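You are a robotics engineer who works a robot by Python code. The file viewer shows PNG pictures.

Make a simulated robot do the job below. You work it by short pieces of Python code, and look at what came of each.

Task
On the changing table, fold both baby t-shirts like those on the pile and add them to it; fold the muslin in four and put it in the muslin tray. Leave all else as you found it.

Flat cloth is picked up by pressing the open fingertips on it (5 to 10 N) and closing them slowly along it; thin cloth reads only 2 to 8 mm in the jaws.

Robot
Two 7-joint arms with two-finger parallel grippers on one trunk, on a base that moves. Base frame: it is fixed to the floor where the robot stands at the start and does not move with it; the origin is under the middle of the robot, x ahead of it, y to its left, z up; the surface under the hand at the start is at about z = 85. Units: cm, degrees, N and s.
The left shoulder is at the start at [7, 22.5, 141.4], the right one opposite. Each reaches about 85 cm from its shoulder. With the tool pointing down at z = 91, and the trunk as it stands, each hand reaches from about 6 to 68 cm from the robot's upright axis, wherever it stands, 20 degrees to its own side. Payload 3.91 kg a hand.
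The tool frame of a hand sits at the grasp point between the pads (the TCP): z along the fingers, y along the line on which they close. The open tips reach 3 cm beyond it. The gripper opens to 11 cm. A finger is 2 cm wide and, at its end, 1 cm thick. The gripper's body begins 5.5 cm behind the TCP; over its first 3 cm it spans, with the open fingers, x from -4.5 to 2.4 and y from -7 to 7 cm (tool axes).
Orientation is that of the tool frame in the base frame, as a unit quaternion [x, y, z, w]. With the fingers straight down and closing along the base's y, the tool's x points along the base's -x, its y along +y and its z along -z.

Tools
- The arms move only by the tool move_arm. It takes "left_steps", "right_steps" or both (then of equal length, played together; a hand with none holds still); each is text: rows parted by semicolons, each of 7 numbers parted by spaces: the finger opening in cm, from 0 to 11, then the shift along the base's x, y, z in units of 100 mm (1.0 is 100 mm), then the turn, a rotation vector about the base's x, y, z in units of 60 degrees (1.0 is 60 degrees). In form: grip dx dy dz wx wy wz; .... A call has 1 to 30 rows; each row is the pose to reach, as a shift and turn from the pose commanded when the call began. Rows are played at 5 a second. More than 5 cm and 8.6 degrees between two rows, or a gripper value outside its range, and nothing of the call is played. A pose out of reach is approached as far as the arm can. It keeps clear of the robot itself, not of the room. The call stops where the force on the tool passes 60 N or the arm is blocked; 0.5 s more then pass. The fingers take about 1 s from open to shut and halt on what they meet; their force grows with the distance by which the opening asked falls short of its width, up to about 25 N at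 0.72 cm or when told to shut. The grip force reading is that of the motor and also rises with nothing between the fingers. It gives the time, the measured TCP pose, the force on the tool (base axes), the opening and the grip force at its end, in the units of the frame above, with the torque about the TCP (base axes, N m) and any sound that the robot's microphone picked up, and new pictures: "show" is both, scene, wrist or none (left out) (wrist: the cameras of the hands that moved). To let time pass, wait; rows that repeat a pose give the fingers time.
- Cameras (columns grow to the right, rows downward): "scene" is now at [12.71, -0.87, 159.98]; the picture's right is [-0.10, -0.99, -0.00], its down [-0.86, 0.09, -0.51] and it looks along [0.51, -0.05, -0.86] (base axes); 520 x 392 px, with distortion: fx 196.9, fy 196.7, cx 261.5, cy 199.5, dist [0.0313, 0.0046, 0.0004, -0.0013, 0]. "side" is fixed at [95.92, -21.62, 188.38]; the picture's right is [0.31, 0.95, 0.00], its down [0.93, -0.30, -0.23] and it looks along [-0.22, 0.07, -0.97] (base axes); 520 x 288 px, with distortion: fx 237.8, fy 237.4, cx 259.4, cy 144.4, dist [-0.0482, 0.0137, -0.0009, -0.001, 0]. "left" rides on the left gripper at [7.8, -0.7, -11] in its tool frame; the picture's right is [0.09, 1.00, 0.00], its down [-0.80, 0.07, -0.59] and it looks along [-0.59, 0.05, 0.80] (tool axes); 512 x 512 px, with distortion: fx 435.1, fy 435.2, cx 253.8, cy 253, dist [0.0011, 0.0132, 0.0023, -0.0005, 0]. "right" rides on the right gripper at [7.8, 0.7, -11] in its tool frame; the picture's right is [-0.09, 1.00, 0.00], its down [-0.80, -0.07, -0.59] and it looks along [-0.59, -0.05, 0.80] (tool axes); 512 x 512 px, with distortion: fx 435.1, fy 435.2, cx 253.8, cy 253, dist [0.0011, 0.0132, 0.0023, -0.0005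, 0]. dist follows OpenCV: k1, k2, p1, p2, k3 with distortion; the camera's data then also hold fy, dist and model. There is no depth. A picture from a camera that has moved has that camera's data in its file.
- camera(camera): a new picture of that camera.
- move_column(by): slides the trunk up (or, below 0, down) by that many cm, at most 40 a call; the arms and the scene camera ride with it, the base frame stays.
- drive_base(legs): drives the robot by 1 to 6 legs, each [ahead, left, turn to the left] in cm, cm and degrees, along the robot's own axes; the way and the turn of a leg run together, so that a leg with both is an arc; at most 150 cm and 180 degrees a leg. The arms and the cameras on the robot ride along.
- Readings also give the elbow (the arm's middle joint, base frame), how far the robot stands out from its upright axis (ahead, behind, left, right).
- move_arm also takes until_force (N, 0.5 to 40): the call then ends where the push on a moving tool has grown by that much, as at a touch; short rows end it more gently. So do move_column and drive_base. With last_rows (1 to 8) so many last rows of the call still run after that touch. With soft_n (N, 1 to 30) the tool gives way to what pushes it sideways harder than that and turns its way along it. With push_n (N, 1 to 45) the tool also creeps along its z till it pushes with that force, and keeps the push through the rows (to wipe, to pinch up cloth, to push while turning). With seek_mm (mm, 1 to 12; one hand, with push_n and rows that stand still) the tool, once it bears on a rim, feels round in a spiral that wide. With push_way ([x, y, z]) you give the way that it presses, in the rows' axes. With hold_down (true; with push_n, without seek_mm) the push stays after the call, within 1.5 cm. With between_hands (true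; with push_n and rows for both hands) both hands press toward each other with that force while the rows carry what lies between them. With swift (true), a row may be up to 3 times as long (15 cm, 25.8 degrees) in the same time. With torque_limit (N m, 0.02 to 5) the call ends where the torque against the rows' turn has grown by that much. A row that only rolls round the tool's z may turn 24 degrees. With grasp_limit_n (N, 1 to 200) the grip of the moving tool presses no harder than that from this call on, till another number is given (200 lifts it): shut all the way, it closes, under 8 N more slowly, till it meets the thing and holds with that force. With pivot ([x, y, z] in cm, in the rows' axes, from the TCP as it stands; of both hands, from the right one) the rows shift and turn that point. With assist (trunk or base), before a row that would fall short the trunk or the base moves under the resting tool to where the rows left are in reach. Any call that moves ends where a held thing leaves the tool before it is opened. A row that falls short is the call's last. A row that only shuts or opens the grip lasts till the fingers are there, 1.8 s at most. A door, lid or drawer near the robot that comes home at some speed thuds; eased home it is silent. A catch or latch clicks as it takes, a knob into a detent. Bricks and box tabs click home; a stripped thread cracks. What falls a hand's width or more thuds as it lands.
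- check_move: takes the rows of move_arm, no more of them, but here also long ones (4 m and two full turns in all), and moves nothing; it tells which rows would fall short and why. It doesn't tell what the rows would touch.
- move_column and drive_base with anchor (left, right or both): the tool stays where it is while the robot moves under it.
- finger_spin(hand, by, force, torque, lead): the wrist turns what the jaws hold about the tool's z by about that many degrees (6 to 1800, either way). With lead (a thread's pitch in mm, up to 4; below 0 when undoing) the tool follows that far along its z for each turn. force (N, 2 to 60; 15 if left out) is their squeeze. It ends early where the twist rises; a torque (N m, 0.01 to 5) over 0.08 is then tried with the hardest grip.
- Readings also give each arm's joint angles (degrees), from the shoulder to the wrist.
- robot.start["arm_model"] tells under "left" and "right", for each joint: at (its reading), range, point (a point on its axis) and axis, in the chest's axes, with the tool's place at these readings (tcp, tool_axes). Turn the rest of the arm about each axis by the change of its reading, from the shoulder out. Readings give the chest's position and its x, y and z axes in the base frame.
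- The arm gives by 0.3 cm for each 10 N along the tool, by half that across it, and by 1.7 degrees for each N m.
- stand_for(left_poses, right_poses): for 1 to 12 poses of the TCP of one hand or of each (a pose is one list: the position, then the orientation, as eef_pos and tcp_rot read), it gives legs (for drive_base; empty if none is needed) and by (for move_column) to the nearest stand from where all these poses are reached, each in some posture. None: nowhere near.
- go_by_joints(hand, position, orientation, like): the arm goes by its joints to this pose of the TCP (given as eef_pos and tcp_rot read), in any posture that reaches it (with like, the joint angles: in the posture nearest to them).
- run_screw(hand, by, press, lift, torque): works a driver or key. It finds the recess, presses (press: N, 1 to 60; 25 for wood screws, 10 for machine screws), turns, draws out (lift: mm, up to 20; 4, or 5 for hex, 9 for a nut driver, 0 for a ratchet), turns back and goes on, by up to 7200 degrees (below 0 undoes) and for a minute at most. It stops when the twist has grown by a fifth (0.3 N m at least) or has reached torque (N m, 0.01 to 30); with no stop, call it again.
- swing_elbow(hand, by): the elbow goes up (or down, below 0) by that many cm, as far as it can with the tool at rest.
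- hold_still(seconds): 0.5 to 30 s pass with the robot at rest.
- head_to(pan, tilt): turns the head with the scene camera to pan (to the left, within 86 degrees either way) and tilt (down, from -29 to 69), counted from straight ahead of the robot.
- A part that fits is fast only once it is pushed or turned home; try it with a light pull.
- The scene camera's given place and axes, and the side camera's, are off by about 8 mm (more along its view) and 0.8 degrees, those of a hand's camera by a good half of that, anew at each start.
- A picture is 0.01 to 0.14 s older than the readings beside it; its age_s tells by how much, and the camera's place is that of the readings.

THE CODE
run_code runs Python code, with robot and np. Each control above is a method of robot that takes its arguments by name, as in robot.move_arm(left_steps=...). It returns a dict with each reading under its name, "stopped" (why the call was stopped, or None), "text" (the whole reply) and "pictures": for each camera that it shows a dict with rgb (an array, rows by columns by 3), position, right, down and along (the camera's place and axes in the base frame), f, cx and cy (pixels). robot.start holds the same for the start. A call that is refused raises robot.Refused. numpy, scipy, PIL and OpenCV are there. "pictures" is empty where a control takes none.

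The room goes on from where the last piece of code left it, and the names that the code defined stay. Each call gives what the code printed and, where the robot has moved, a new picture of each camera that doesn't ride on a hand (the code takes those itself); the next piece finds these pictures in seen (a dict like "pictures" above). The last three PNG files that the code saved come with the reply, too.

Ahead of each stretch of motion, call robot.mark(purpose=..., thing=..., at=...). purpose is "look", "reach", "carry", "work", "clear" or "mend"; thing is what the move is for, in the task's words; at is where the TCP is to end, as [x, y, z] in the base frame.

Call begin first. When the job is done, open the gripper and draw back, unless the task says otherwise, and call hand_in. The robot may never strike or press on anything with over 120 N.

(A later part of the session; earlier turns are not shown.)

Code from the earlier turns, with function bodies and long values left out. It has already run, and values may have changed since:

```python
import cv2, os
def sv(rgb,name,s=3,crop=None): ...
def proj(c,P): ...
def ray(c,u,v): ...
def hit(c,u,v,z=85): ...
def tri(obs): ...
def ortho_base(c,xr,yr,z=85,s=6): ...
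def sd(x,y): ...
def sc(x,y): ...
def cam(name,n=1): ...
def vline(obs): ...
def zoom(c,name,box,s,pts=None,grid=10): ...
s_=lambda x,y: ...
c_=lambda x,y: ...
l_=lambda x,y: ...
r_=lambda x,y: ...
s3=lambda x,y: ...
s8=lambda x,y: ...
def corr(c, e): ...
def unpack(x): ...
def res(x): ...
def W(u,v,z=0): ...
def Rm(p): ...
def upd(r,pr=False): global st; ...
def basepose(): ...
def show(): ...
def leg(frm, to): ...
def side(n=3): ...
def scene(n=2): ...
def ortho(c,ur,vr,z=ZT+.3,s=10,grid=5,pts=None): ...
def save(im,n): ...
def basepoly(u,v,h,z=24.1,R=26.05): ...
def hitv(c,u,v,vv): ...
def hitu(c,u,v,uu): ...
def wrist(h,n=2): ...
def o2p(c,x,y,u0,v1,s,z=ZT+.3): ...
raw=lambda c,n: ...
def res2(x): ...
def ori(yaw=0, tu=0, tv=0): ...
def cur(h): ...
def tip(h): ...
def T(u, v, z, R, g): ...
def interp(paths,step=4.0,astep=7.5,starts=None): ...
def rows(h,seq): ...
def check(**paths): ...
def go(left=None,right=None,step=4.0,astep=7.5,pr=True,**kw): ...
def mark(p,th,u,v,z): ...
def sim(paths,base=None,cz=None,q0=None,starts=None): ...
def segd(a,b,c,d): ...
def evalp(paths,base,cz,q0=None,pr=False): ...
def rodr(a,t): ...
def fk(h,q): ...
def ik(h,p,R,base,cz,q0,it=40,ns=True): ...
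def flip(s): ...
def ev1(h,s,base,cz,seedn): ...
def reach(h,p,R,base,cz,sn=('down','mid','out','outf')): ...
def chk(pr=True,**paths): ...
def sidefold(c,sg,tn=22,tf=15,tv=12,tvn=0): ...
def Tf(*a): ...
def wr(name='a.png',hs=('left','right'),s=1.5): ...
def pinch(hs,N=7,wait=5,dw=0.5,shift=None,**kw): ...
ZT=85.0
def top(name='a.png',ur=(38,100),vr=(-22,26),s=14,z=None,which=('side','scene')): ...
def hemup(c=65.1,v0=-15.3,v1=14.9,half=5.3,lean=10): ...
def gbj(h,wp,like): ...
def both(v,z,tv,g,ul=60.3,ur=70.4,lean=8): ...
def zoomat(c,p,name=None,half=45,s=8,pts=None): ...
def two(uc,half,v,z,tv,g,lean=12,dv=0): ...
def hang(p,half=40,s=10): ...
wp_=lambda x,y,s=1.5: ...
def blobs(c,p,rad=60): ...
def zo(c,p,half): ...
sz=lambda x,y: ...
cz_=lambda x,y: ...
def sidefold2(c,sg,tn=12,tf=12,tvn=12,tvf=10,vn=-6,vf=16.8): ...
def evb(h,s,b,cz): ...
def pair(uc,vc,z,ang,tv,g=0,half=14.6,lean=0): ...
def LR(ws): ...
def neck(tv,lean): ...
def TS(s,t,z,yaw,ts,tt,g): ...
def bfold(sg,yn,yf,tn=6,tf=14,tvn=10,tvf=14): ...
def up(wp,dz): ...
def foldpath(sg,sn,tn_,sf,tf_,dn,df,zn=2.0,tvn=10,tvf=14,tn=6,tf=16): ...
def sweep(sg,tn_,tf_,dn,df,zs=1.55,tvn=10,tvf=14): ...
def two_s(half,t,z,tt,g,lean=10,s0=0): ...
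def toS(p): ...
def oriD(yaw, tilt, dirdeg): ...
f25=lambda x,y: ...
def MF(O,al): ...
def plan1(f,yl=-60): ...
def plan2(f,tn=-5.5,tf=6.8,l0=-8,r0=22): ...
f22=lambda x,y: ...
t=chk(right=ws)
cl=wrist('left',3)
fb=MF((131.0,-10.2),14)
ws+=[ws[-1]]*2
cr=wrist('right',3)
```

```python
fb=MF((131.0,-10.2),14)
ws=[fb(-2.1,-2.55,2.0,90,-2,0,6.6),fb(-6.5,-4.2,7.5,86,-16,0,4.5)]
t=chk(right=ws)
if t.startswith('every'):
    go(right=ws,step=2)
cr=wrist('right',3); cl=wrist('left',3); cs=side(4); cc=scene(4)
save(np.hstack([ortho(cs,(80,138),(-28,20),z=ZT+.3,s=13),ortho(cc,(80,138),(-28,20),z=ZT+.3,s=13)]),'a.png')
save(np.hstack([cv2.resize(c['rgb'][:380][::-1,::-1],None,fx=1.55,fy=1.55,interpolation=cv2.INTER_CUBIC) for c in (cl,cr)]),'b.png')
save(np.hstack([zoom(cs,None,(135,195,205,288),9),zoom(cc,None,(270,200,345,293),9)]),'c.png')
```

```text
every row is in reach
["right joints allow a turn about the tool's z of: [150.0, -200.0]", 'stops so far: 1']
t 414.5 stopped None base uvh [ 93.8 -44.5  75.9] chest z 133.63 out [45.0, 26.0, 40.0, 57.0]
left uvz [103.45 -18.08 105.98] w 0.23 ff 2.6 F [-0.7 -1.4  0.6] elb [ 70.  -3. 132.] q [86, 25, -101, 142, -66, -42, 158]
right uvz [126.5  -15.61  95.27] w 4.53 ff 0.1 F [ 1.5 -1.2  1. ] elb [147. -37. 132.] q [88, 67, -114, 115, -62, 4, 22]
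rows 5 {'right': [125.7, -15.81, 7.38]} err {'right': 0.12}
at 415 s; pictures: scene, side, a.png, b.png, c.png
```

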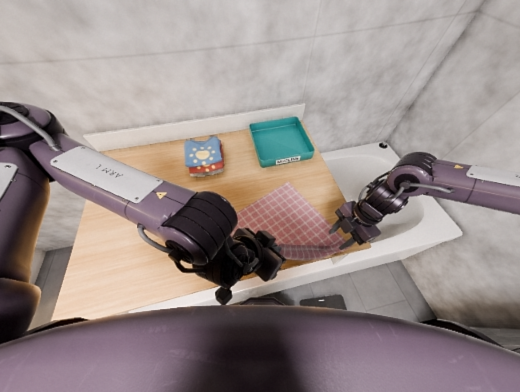

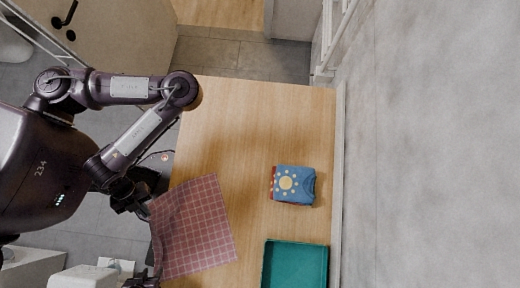

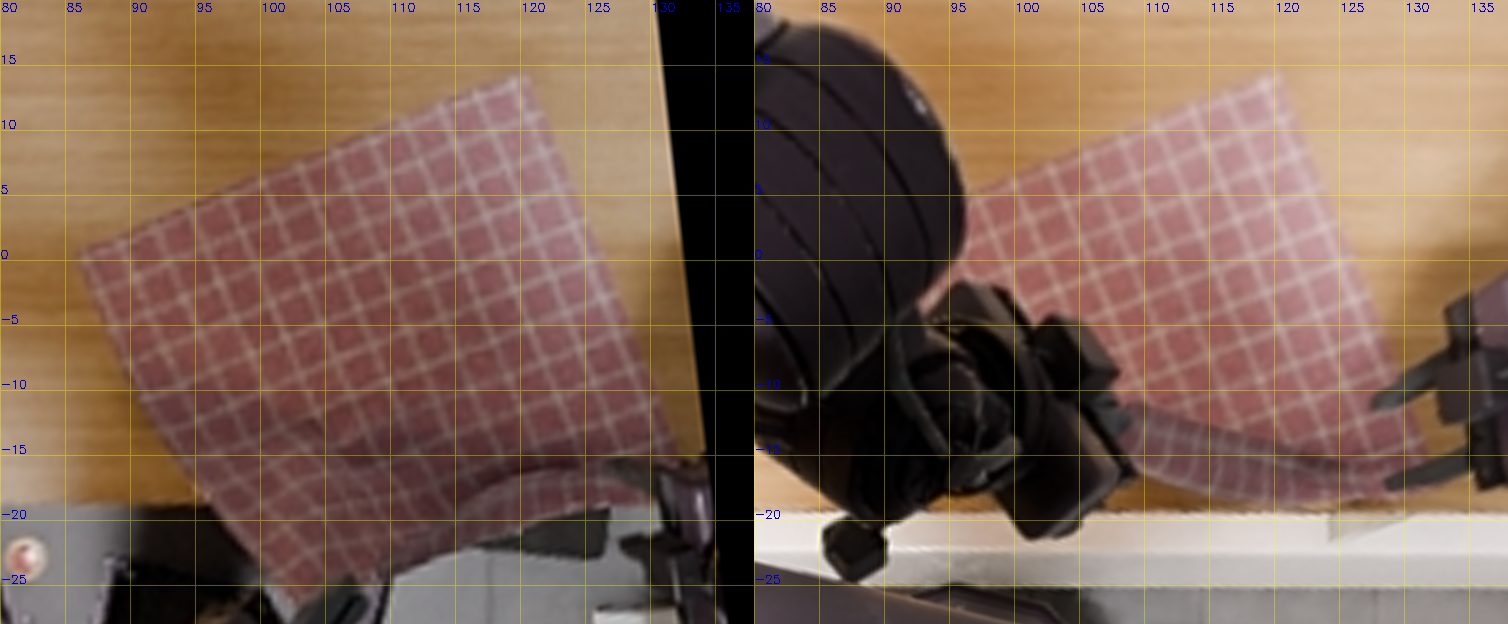

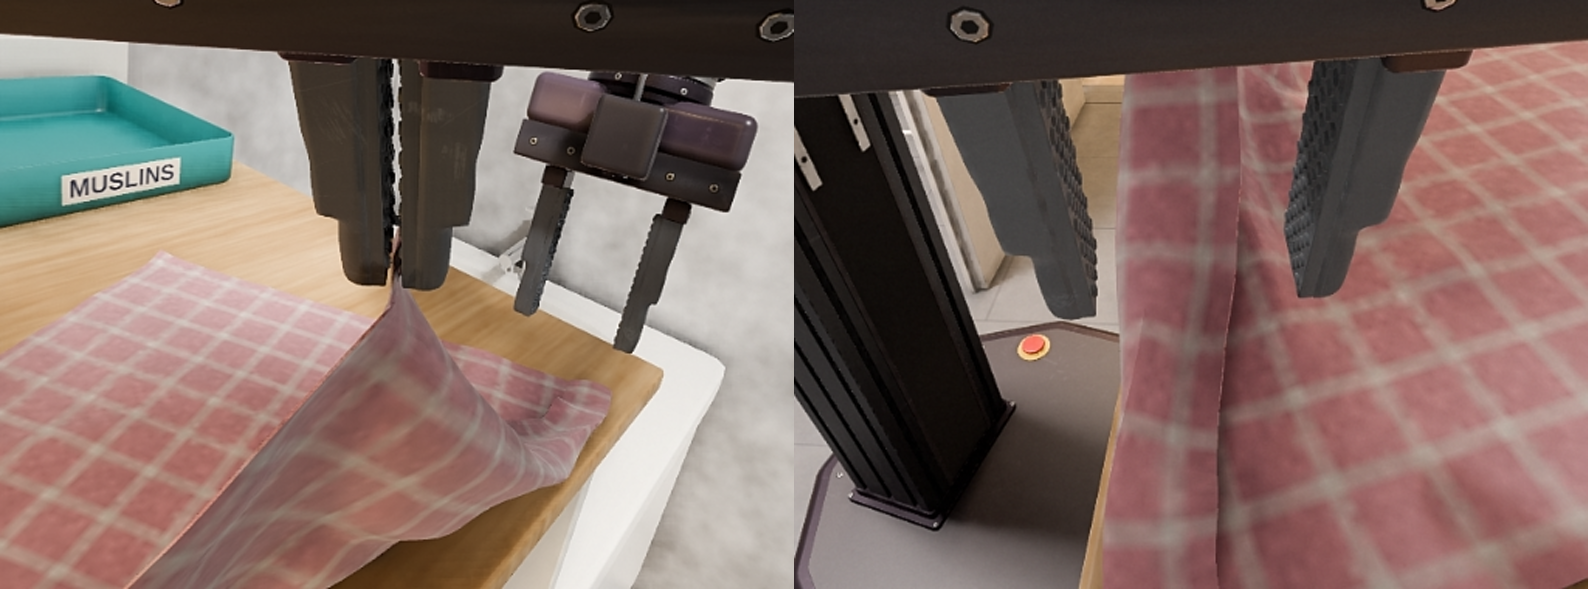

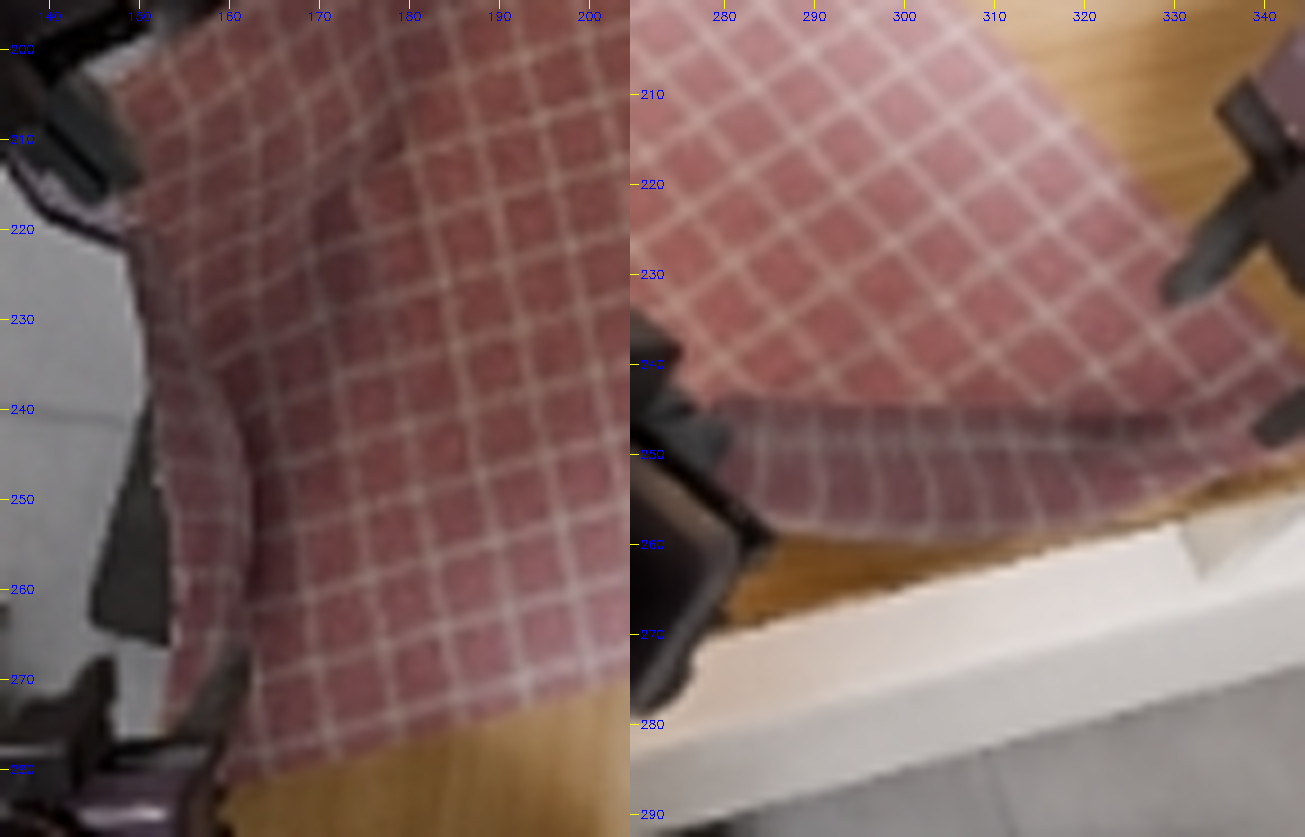

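```python
f=MF((103.2,7.35),21.7)
Rl3=f(0,0,0,-85,24,-3)[1]
wl=[T(102,-15,12,Rl3,0),T(100,-12.5,5,Rl3,0),T(100,-12.5,4,Rl3,0),T(100,-12.5,4,Rl3,2.5),T(100,-12.5,4,Rl3,3.4),T(100,-12.5,4.2,Rl3,3.4),T(97,-10,10,f(0,0,0,-88,16,0)[1],3.4),f(-16.1,-1.6,4,-90,6,0,3.4)]
wrr=[f(14.5,-26,9,80,-14,0,4),f(15,-20,9.5,84,-12,0,3.4),f(15.3,-16,9.5,86,-10,0,3.4),f(15.5,-13,9,87,-8,0,3.4),f(15.7,-10,8.5,88,-6,1,3.4),f(15.9,-7,7.5,89,-4,2,3.4),f(16,-4,6,90,-2,3,3.4),f(16.1,-1.6,4,90,0,4,3.4)]
sim({'left':wl[-1:]+[f(-16.1,-1.4,0,-90,6,0)],'right':wrr[-1:]+[f(16.1,-1.4,0,90,0,4)]})
t=chk(left=wl,right=wrr)
if t.startswith('every'):
    mark('mend','muslin (take its far corners)',118.8,12,0.7)
    go(left=wl,right=wrr,step=3.6)
    cr=wrist('right',2); cl=wrist('left',2); cs=side(3)
    save(np.hstack([ortho(cl,(80,96),(-7,9),z=ZT+.2,s=40,grid=2),ortho(cr,(110,126),(4,20),z=ZT+.2,s=40,grid=2)]),'a.png')
    save(np.hstack([cv2.resize(c['rgb'][:380][::-1,::-1],None,fx=1.55,fy=1.55,interpolation=cv2.INTER_CUBIC) for c in (cl,cr)]),'b.png')
```

```text
l [89. -0. 92.] err 0.0 [  83   44 -112  107  -59  -13   96] elb [ 60.  -5. 130.] wr [ 87.  -1. 111.]
l [88. -0. 88.] err 0.0 [  79   42 -114  102  -54  -15   92] elb [ 61.  -5. 128.] wr [ 87.  -1. 107.]
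r [119.  12.  92.] err 0.0 [  85   10 -119   52  -59   13   13] elb [128. -15. 130.] wr [119.  10. 111.]
r [119.  12.  88.] err 0.0 [  79    6 -119   43  -57   13    9] elb [126. -15. 127.] wr [119.  11. 107.]
every row is in reach
["left joints allow a turn about the tool's z of: [280.0, -80.0]", "right joints allow a turn about the tool's z of: [330.0, -200.0]", 'stops so far: 1']
t 419.1 stopped None base uvh [ 93.8 -44.5  75.9] chest z 133.72 out [66.0, 26.0, 50.0, 34.0]
left uvz [88.59 -0.3  91.97] w 3.45 ff 0.1 F [ 0.6 -0.1  2. ] elb [ 61.  -6. 131.] q [86, 44, -115, 108, -58, -12, 97]
right uvz [118.8   11.53  91.87] w 3.43 ff 0.1 F [-0.4 -0.6  3. ] elb [129. -15. 130.] q [84, 11, -116, 54, -60, 10, 12]
rows 17 {'left': [88.88, -0.2, 3.99], 'right': [118.72, 11.74, 3.88]} err {'left': 0.1, 'right': 0.15}
at 419 s; pictures: scene, side, a.png, b.png
```

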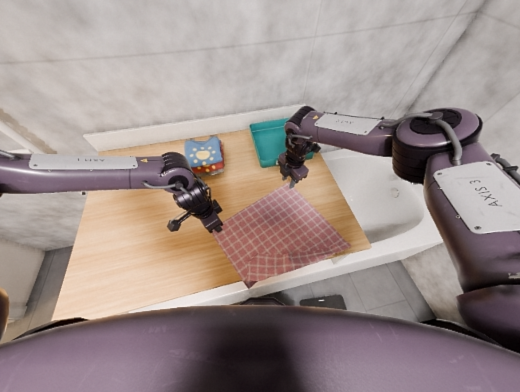

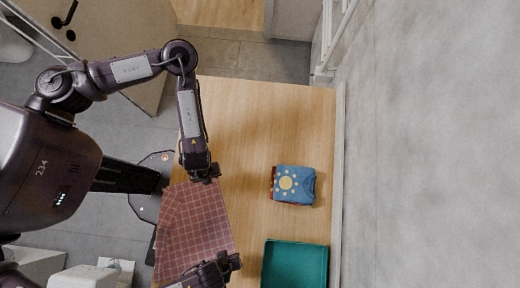

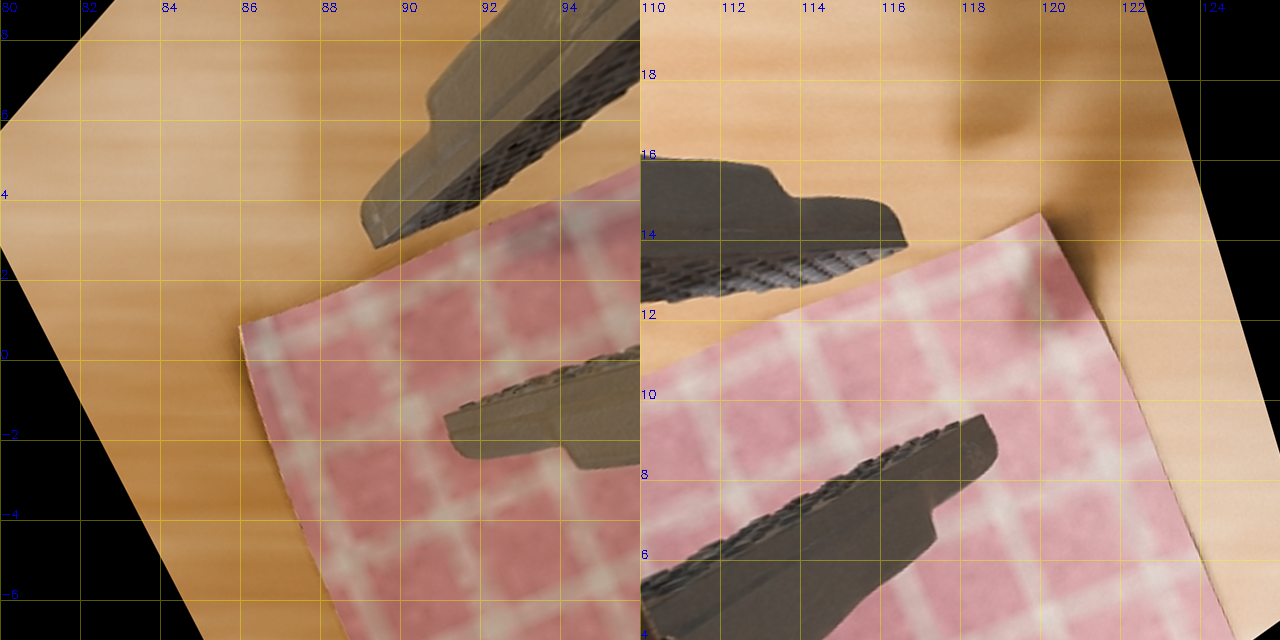

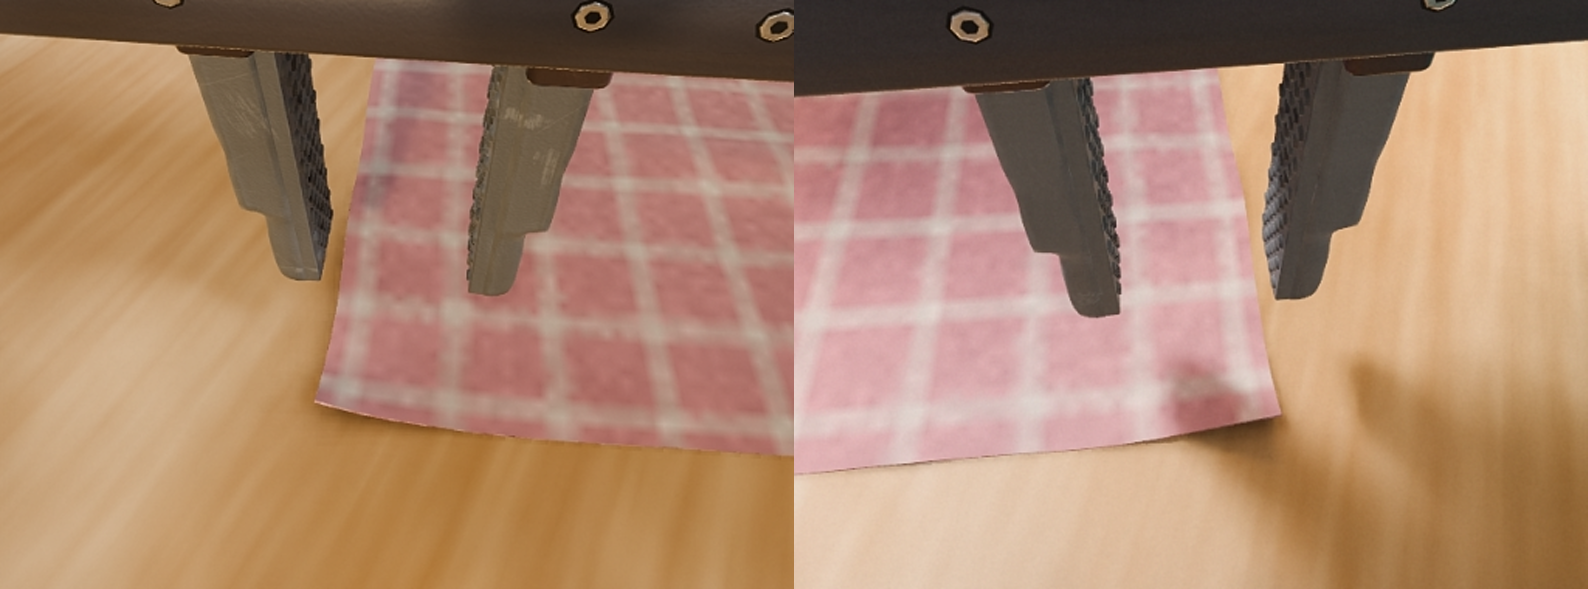

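```python
f=MF((103.15,7.6),21.9)
wl=[f(-16.4,-1.3,0.7,-90,4,-1,3.4)]; wrr=[f(16.4,-1.3,0.7,90,0,-1,3.4)]
t=chk(left=wl+[f(-16.4,-1.3,-.3,-90,4,-1,3.4)],right=wrr+[f(16.4,-1.3,-.3,90,0,-1,3.4)])
if t.startswith('every'):
    mark('reach','muslin corners',118.8,12.5,0.2)
    go(left=wl,right=wrr,step=1.7)
    et=np.array([-np.sin(np.radians(21.9)),np.cos(np.radians(21.9)),0])
    pinch(['left','right'],N=7,wait=4,dw=0.4,shift={'left':-et*1.4,'right':-et*1.4})
    cl,cr=wr('b.png')
```

```text
every row is in reach
["left joints allow a turn about the tool's z of: [280.0, -80.0]", "right joints allow a turn about the tool's z of: [190.0, -200.0]", 'stops so far: 1']
t 420.8 stopped None base uvh [ 93.8 -44.5  75.9] chest z 133.72 out [68.0, 26.0, 49.0, 29.0]
left uvz [88.1   0.27 88.7 ] w 3.45 ff 0.0 F [-0.  -0.7  1.5] elb [ 62.  -5. 130.] q [82, 41, -116, 102, -56, -12, 94]
right uvz [118.83  12.56  88.72] w 3.43 ff 0.0 F [ 0.7 -0.3  1.7] elb [122. -14. 127.] q [78, -3, -123, 29, -63, 21, 4]
rows 2 {'left': [88.31, 0.3, 0.71], 'right': [118.84, 12.5, 0.72]} err {'left': 0.11, 'right': 0.02}
["left joints allow a turn about the tool's z of: [280.0, -80.0]", "right joints allow a turn about the tool's z of: [330.0, -200.0]", 'stops so far: 1']
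t 423.9 stopped None base uvh [ 93.8 -44.5  75.9] chest z 133.73 out [66.0, 26.0, 48.0, 30.0]
left uvz [88.66 -0.85 88.15] w 0.18 ff 17.1 F [-1.4  2.1  6.9] elb [ 62.  -5. 129.] q [81, 40, -116, 103, -56, -14, 95]
right uvz [119.37  11.23  88.14] w 0.16 ff 8.4 F [0.1 0.3 7.6] elb [124. -15. 127.] q [79, 3, -120, 38, -62, 16, 6]
{'left': [88.87, -0.82, 0.16], 'right': [119.38, 11.2, 0.14]}
at 424 s; pictures: scene, side, b.png
```

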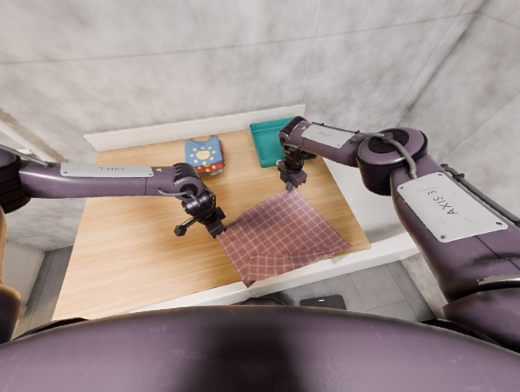

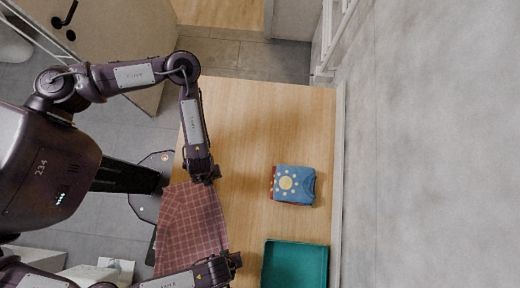

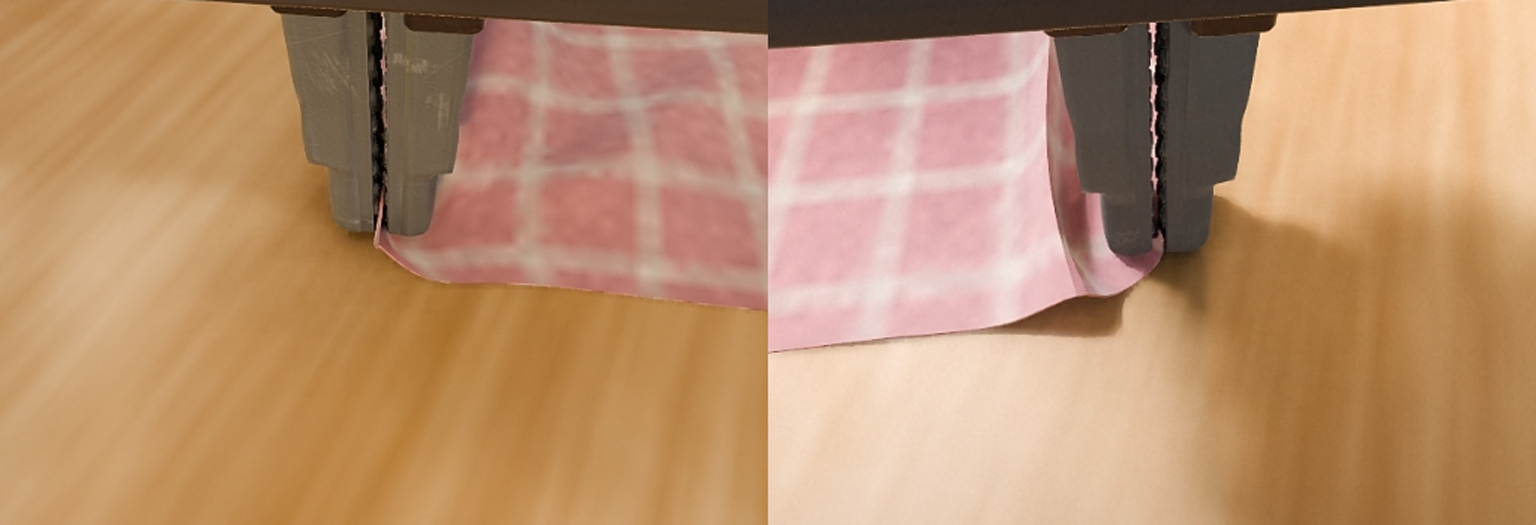

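```python
mark('mend','muslin corner',119.5,10.5,0.3)
ws=[f(16.4,-2.7,0.5,90,0,0,1.5),f(16.4,-2.9,1.5,90,0,1,3),f(16.4,-3.4,2.6,90,0,2,4.0),f(16.4,-3.4,2.6,90,0,2,4.0)]
go(right=ws,step=1.5)
cr=wrist('right',2)
save(np.hstack([ortho(cr,(110,126),(4,20),z=ZT+.4,s=50,grid=1),cv2.resize(np.ascontiguousarray(cr['rgb'][:400][::-1,::-1][:,60:460]),None,fx=2,fy=2,interpolation=cv2.INTER_CUBIC)]),'b.png')
```

```text
["right joints allow a turn about the tool's z of: [190.0, -200.0]", 'stops so far: 1']
t 425.8 stopped None base uvh [ 93.8 -44.5  75.9] chest z 133.72 out [65.0, 26.0, 48.0, 34.0]
left uvz [88.71 -0.88 88.15] w 0.18 ff 17.3 F [-0.2  1.2  7.5] elb [ 62.  -5. 129.] q [81, 40, -116, 103, -56, -13, 95]
right uvz [119.68  10.47  90.26] w 3.98 ff 0.0 F [ 0.2 -2.2  1.8] elb [128. -16. 129.] q [82, 11, -116, 52, -62, 10, 10]
rows 4 {'right': [119.64, 10.57, 2.26]} err {'right': 0.34}
at 426 s; pictures: scene, side, b.png
```

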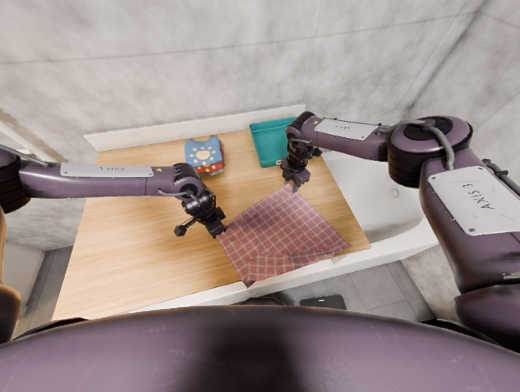

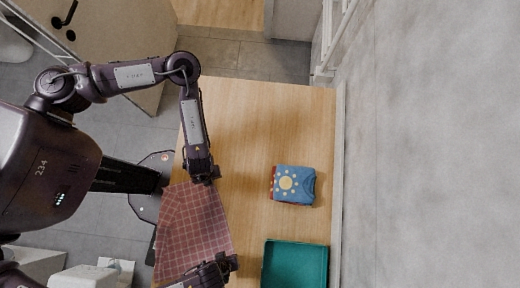

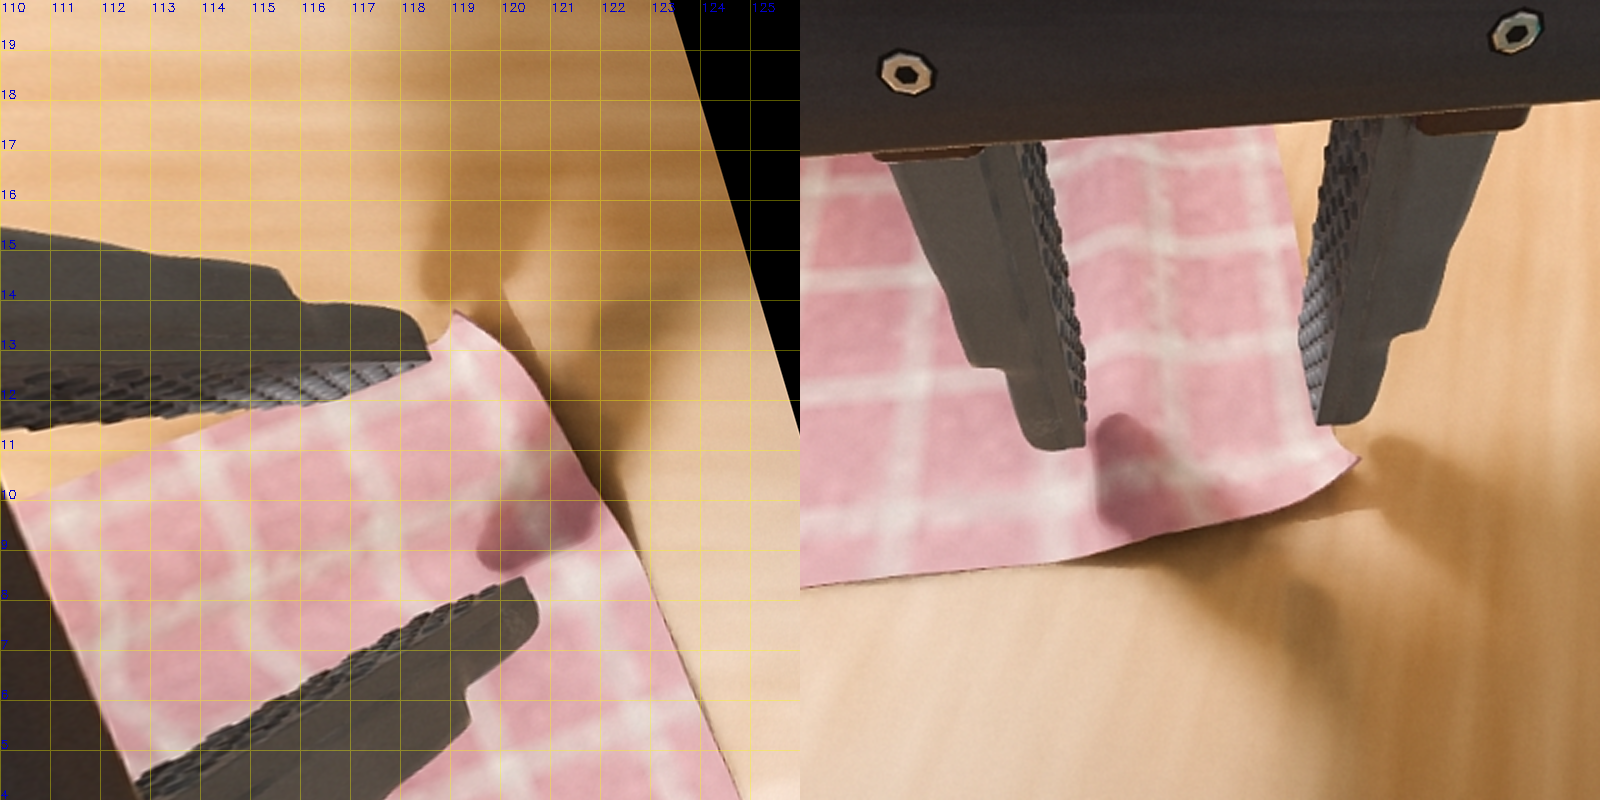

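```python
go(right=[f(16.3,-2.15,1.8,90,0,1.5,3.5),f(16.3,-2.15,0.65,90,0,1.5,3.5)],step=1.0)
pinch(['right'],N=8,wait=4,dw=0.4,shift={'right':-et*1.55})
cl,cr=wr('b.png')
```

```text
["right joints allow a turn about the tool's z of: [330.0, -200.0]", 'stops so far: 1']
t 427.1 stopped None base uvh [ 93.8 -44.5  75.9] chest z 133.72 out [67.0, 26.0, 48.0, 31.0]
left uvz [88.71 -0.88 88.15] w 0.18 ff 17.0 F [-0.3  1.1  8.2] elb [ 62.  -5. 129.] q [81, 40, -116, 103, -56, -13, 95]
right uvz [119.12  11.73  88.66] w 3.47 ff 0.0 F [ 0.5 -1.   2.6] elb [125. -15. 127.] q [80, 4, -118, 41, -61, 14, 6]
rows 4 {'right': [119.1, 11.79, 0.66]} err {'right': 0.12}
["right joints allow a turn about the tool's z of: [330.0, -200.0]", 'stops so far: 1']
t 430.2 stopped None base uvh [ 93.8 -44.5  75.9] chest z 133.72 out [65.0, 26.0, 48.0, 33.0]
left uvz [88.71 -0.89 88.15] w 0.18 ff 17.2 F [0.7 1.8 6.6] elb [ 62.  -5. 129.] q [80, 40, -116, 103, -56, -13, 95]
right uvz [119.58  10.37  88.16] w 0.0 ff 7.6 F [1.3 0.1 8.8] elb [127. -15. 128.] q [80, 8, -116, 47, -61, 10, 8]
{'right': [119.57, 10.44, 0.16]}
at 430 s; pictures: scene, side, b.png
```

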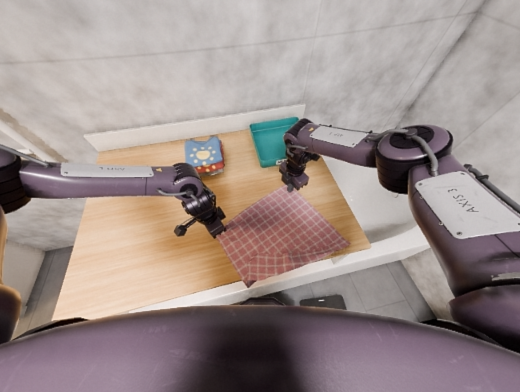

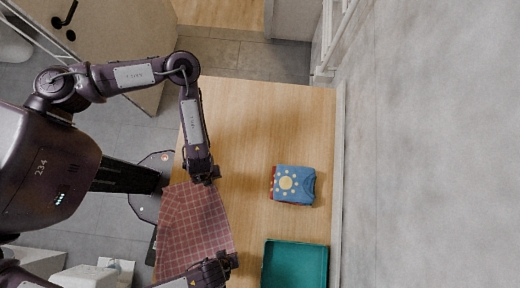

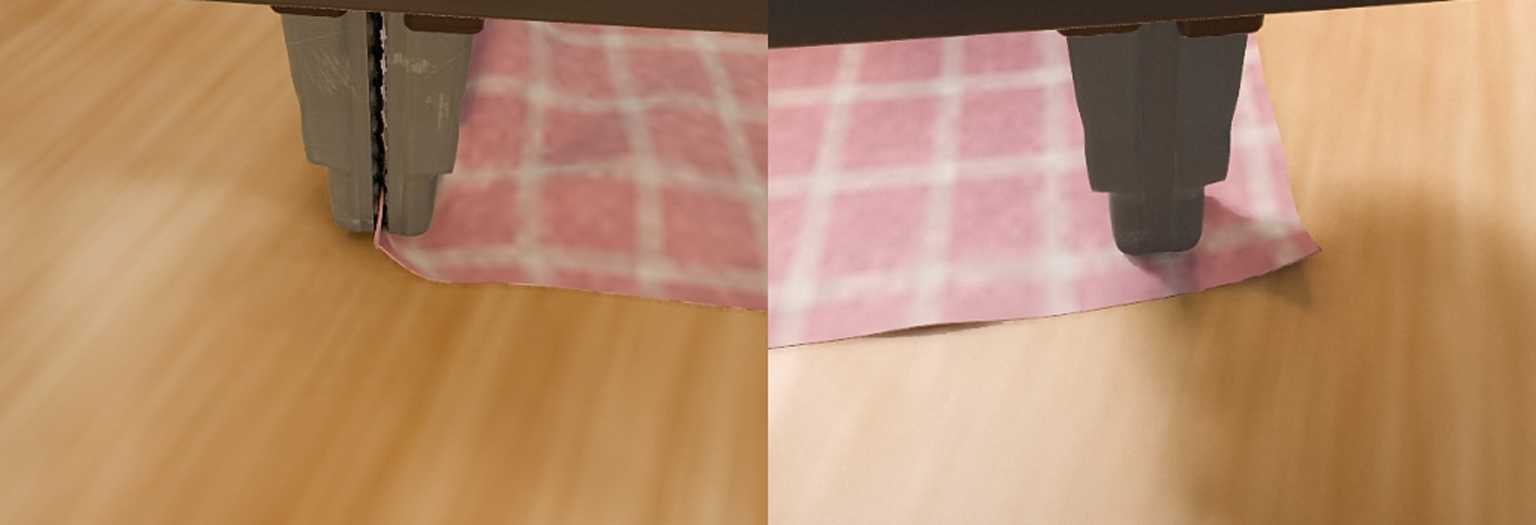

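```python
for z in (.2,.6,1.0): print((Rm(hit(cr,*wp_(1322,250),ZT+z))-[0,0,ZT]).round(2))
pC=Rm(hit(cr,*wp_(1322,250),ZT+.6))[:2]
ya=62+21.9; dC=np.array([np.cos(np.radians(ya)),np.sin(np.radians(ya)),0])
RC=oriD(ya,1.0,ya)
c=pC-dC[:2]*1.45
ws=[f(16.3,-3.6,1.2,88,0,1,0),T(*(c-dC[:2]*0.3),2.2,RC,3.8),T(*c,2.0,RC,3.8)]
t=chk(right=ws+[T(*c,0,RC,3.8)])
if t.startswith('every'):
    go(right=ws,step=1.0)
    cr=wrist('right',2)
    save(np.hstack([ortho(cr,(112,128),(4,20),z=ZT+.4,s=50,grid=1,pts=[c,pC]),cv2.resize(np.ascontiguousarray(cr['rgb'][:400][::-1,::-1][:,60:460]),None,fx=2,fy=2,interpolation=cv2.INTER_CUBIC)]),'b.png')
```

```text
[119.24  14.44   0.2 ]
[119.47  14.38   0.6 ]
[119.7   14.32   1.  ]
every row is in reach
["right joints allow a turn about the tool's z of: [170.0, -230.0]", 'stops so far: 1']
t 432.8 stopped None base uvh [ 93.8 -44.5  75.9] chest z 133.72 out [68.0, 26.0, 48.0, 29.0]
left uvz [88.71 -0.88 88.15] w 0.18 ff 17.1 F [-0.   1.2  7.3] elb [ 62.  -5. 129.] q [81, 40, -116, 103, -56, -13, 95]
right uvz [119.4   12.76  89.72] w 3.77 ff 0.0 F [ 1.  -2.2  1.6] elb [124. -15. 126.] q [78, 2, -110, 32, -67, 10, 27]
rows 7 {'right': [119.38, 12.81, 1.72]} err {'right': 0.32}
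at 433 s; pictures: scene, side, b.png
```

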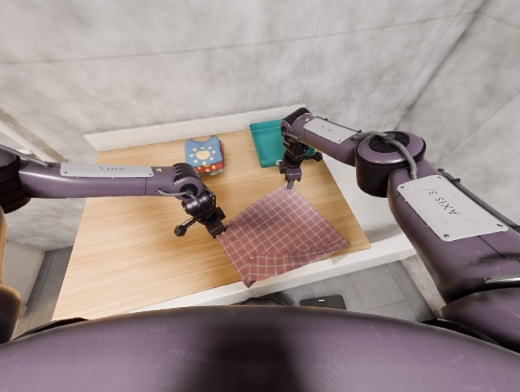

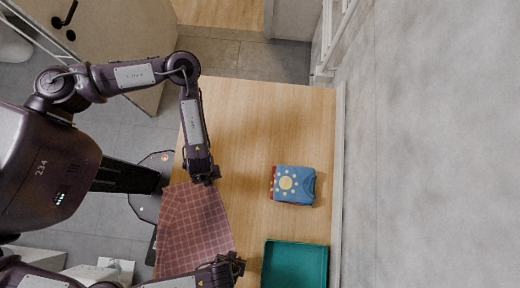

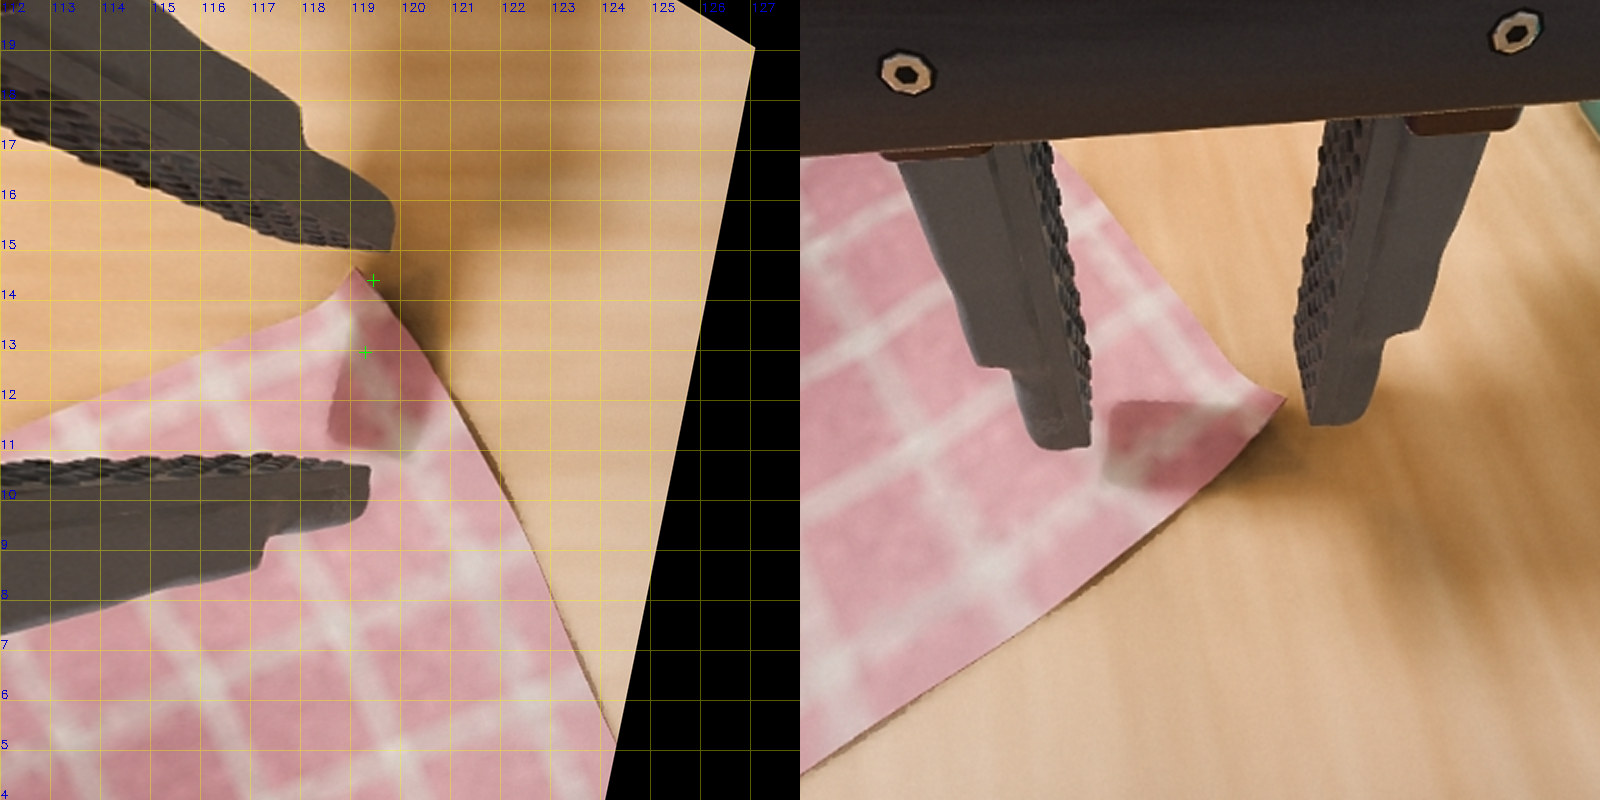

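```python
go(right=[T(119.15,13.25,0.65,RC,3.8)],step=0.8)
pinch(['right'],N=7,wait=4,dw=0.4,shift={'right':-dC*1.5})
cl,cr=wr('b.png')
```

```text
["right joints allow a turn about the tool's z of: [170.0, -220.0]", 'stops so far: 1']
t 434.1 stopped None base uvh [ 93.8 -44.5  75.9] chest z 133.72 out [68.0, 26.0, 48.0, 28.0]
left uvz [88.71 -0.88 88.15] w 0.18 ff 17.5 F [-0.3  1.2  7.8] elb [ 62.  -5. 129.] q [81, 40, -116, 103, -56, -13, 95]
right uvz [119.09  13.19  88.68] w 3.77 ff 0.1 F [ 1.4 -0.1  2.5] elb [122. -15. 126.] q [76, -1, -112, 26, -66, 12, 25]
rows 2 {'right': [119.1, 13.26, 0.68]} err {'right': 0.06}
["right joints allow a turn about the tool's z of: [290.0, -230.0]", 'stops so far: 1']
t 437.7 stopped None base uvh [ 93.8 -44.5  75.9] chest z 133.72 out [66.0, 26.0, 48.0, 30.0]
left uvz [88.72 -0.89 88.15] w 0.18 ff 17.4 F [0.2 1.5 5.8] elb [ 62.  -5. 129.] q [81, 40, -116, 103, -56, -13, 95]
right uvz [118.99  11.7   88.18] w 0.0 ff 3.9 F [ 1.7 -0.3  8.7] elb [125. -15. 126.] q [76, 4, -110, 36, -65, 6, 29]
{'right': [119.01, 11.76, 0.18]}
at 438 s; pictures: scene, side, b.png
```

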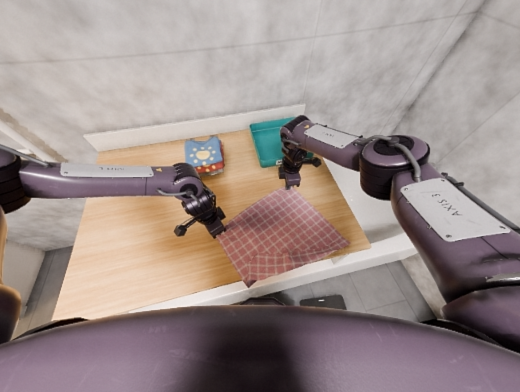

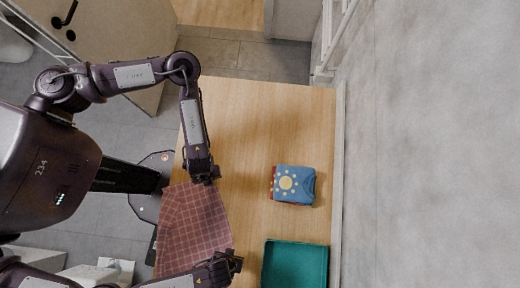

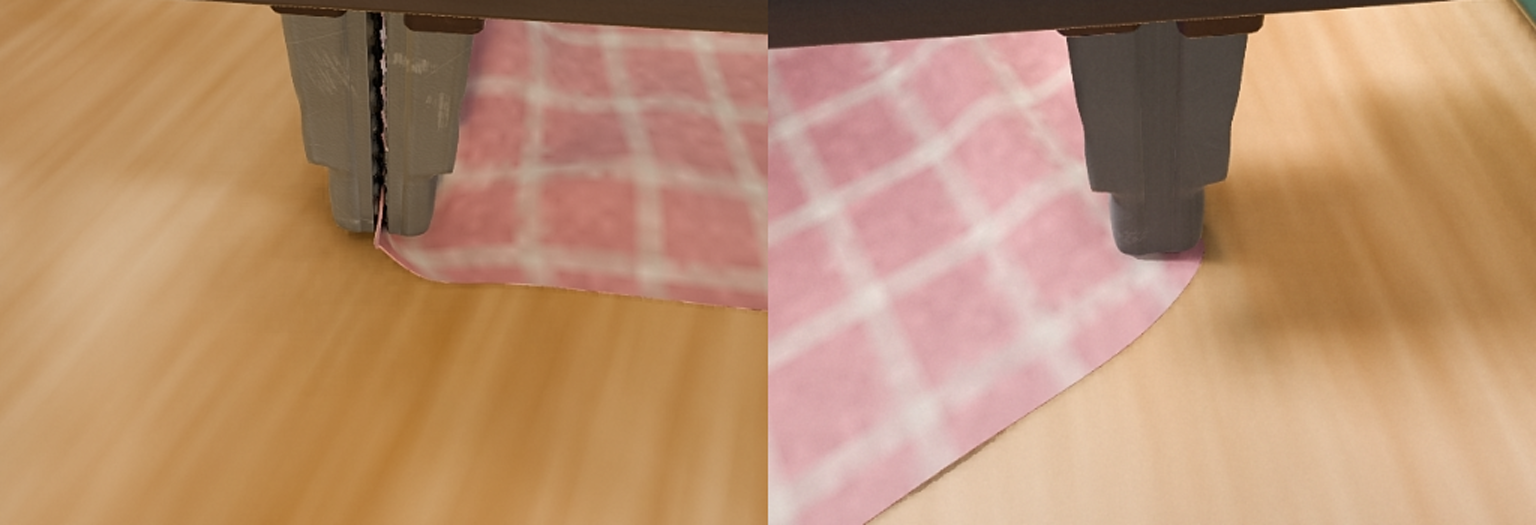

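```python
ws=[T(119.05,11.8,1.2,RC,0),T(119.1,12.2,2.8,RC,3.6),T(119.1,12.2,2.8,RC,3.6)]
go(right=ws,step=0.8)
cr=wrist('right',2)
save(np.hstack([ortho(cr,(112,128),(4,20),z=ZT+.3,s=50,grid=1),cv2.resize(np.ascontiguousarray(cr['rgb'][:400][::-1,::-1][:,60:460]),None,fx=2,fy=2,interpolation=cv2.INTER_CUBIC)]),'b.png')
```

```text
["right joints allow a turn about the tool's z of: [300.0, -230.0]", 'stops so far: 1']
t 439.8 stopped None base uvh [ 93.8 -44.5  75.9] chest z 133.72 out [67.0, 26.0, 48.0, 31.0]
left uvz [88.71 -0.88 88.15] w 0.18 ff 16.7 F [0.  0.9 7.6] elb [ 62.  -5. 129.] q [81, 40, -116, 103, -56, -13, 95]
right uvz [119.03  12.21  90.44] w 3.61 ff 0.1 F [ 0.5 -1.4  1.6] elb [125. -15. 127.] q [78, 5, -108, 38, -68, 7, 29]
rows 6 {'right': [119.04, 12.26, 2.44]} err {'right': 0.37}
at 440 s; pictures: scene, side, b.png
```

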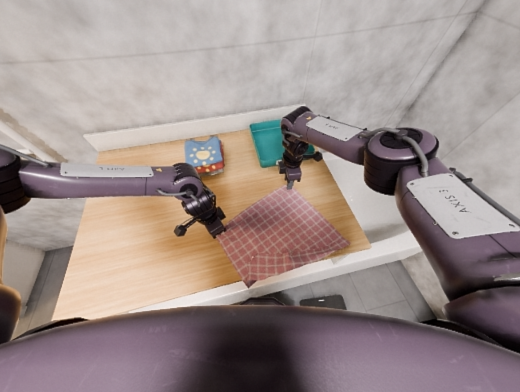

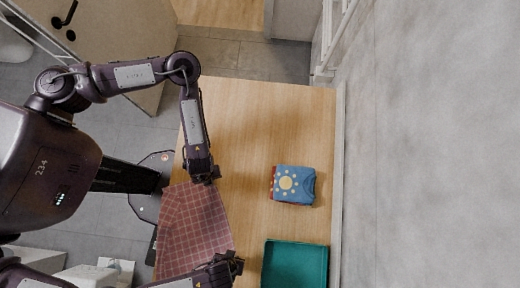

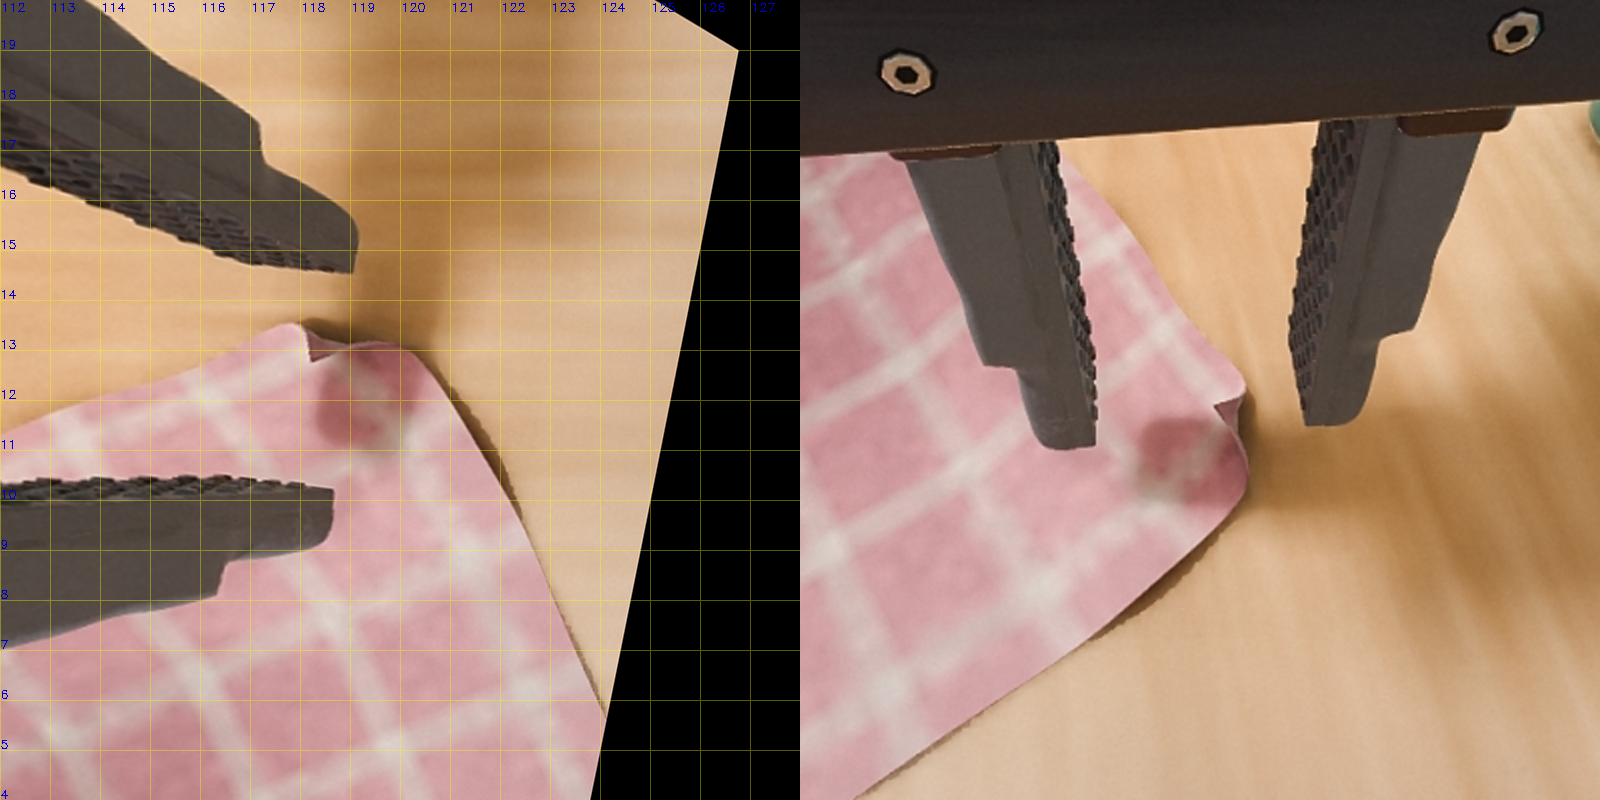

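```python
RC=oriD(ya,-0.6,ya)
go(right=[T(119.1,12.25,1.6,RC,3.3),T(119.1,12.25,0.6,RC,3.3)],step=1.0)
pinch(['right'],N=7,wait=4,dw=0.4,shift={'right':dC*0.1})
cl,cr=wr('b.png',s=1.5)
```

```text
["right joints allow a turn about the tool's z of: [170.0, -220.0]", 'stops so far: 1']
t 441.3 stopped None base uvh [ 93.8 -44.5  75.9] chest z 133.72 out [67.0, 26.0, 48.0, 29.0]
left uvz [88.71 -0.88 88.15] w 0.18 ff 17.2 F [0.1 1.  7.5] elb [ 62.  -5. 129.] q [81, 40, -116, 103, -56, -13, 95]
right uvz [119.24  12.25  88.68] w 3.29 ff 0.0 F [ 1.2 -0.1  2.8] elb [123. -15. 126.] q [76, 0, -111, 28, -68, 11, 25]
rows 2 {'right': [119.22, 12.22, 0.68]} err {'right': 0.16}
["right joints allow a turn about the tool's z of: [170.0, -220.0]", 'stops so far: 1']
t 446.4 stopped None base uvh [ 93.8 -44.5  75.9] chest z 133.72 out [67.0, 26.0, 48.0, 28.0]
left uvz [88.7  -0.88 88.15] w 0.18 ff 17.7 F [0.6 1.7 6.4] elb [ 62.  -5. 129.] q [80, 40, -116, 102, -56, -13, 95]
right uvz [119.13  12.38  88.13] w 0.21 ff 24.9 F [ 1.1 -2.8  7.4] elb [121. -15. 125.] q [74, -4, -113, 22, -68, 14, 24]
{'right': [119.14, 12.34, 0.13]}
at 446 s; pictures: scene, side, b.png
```

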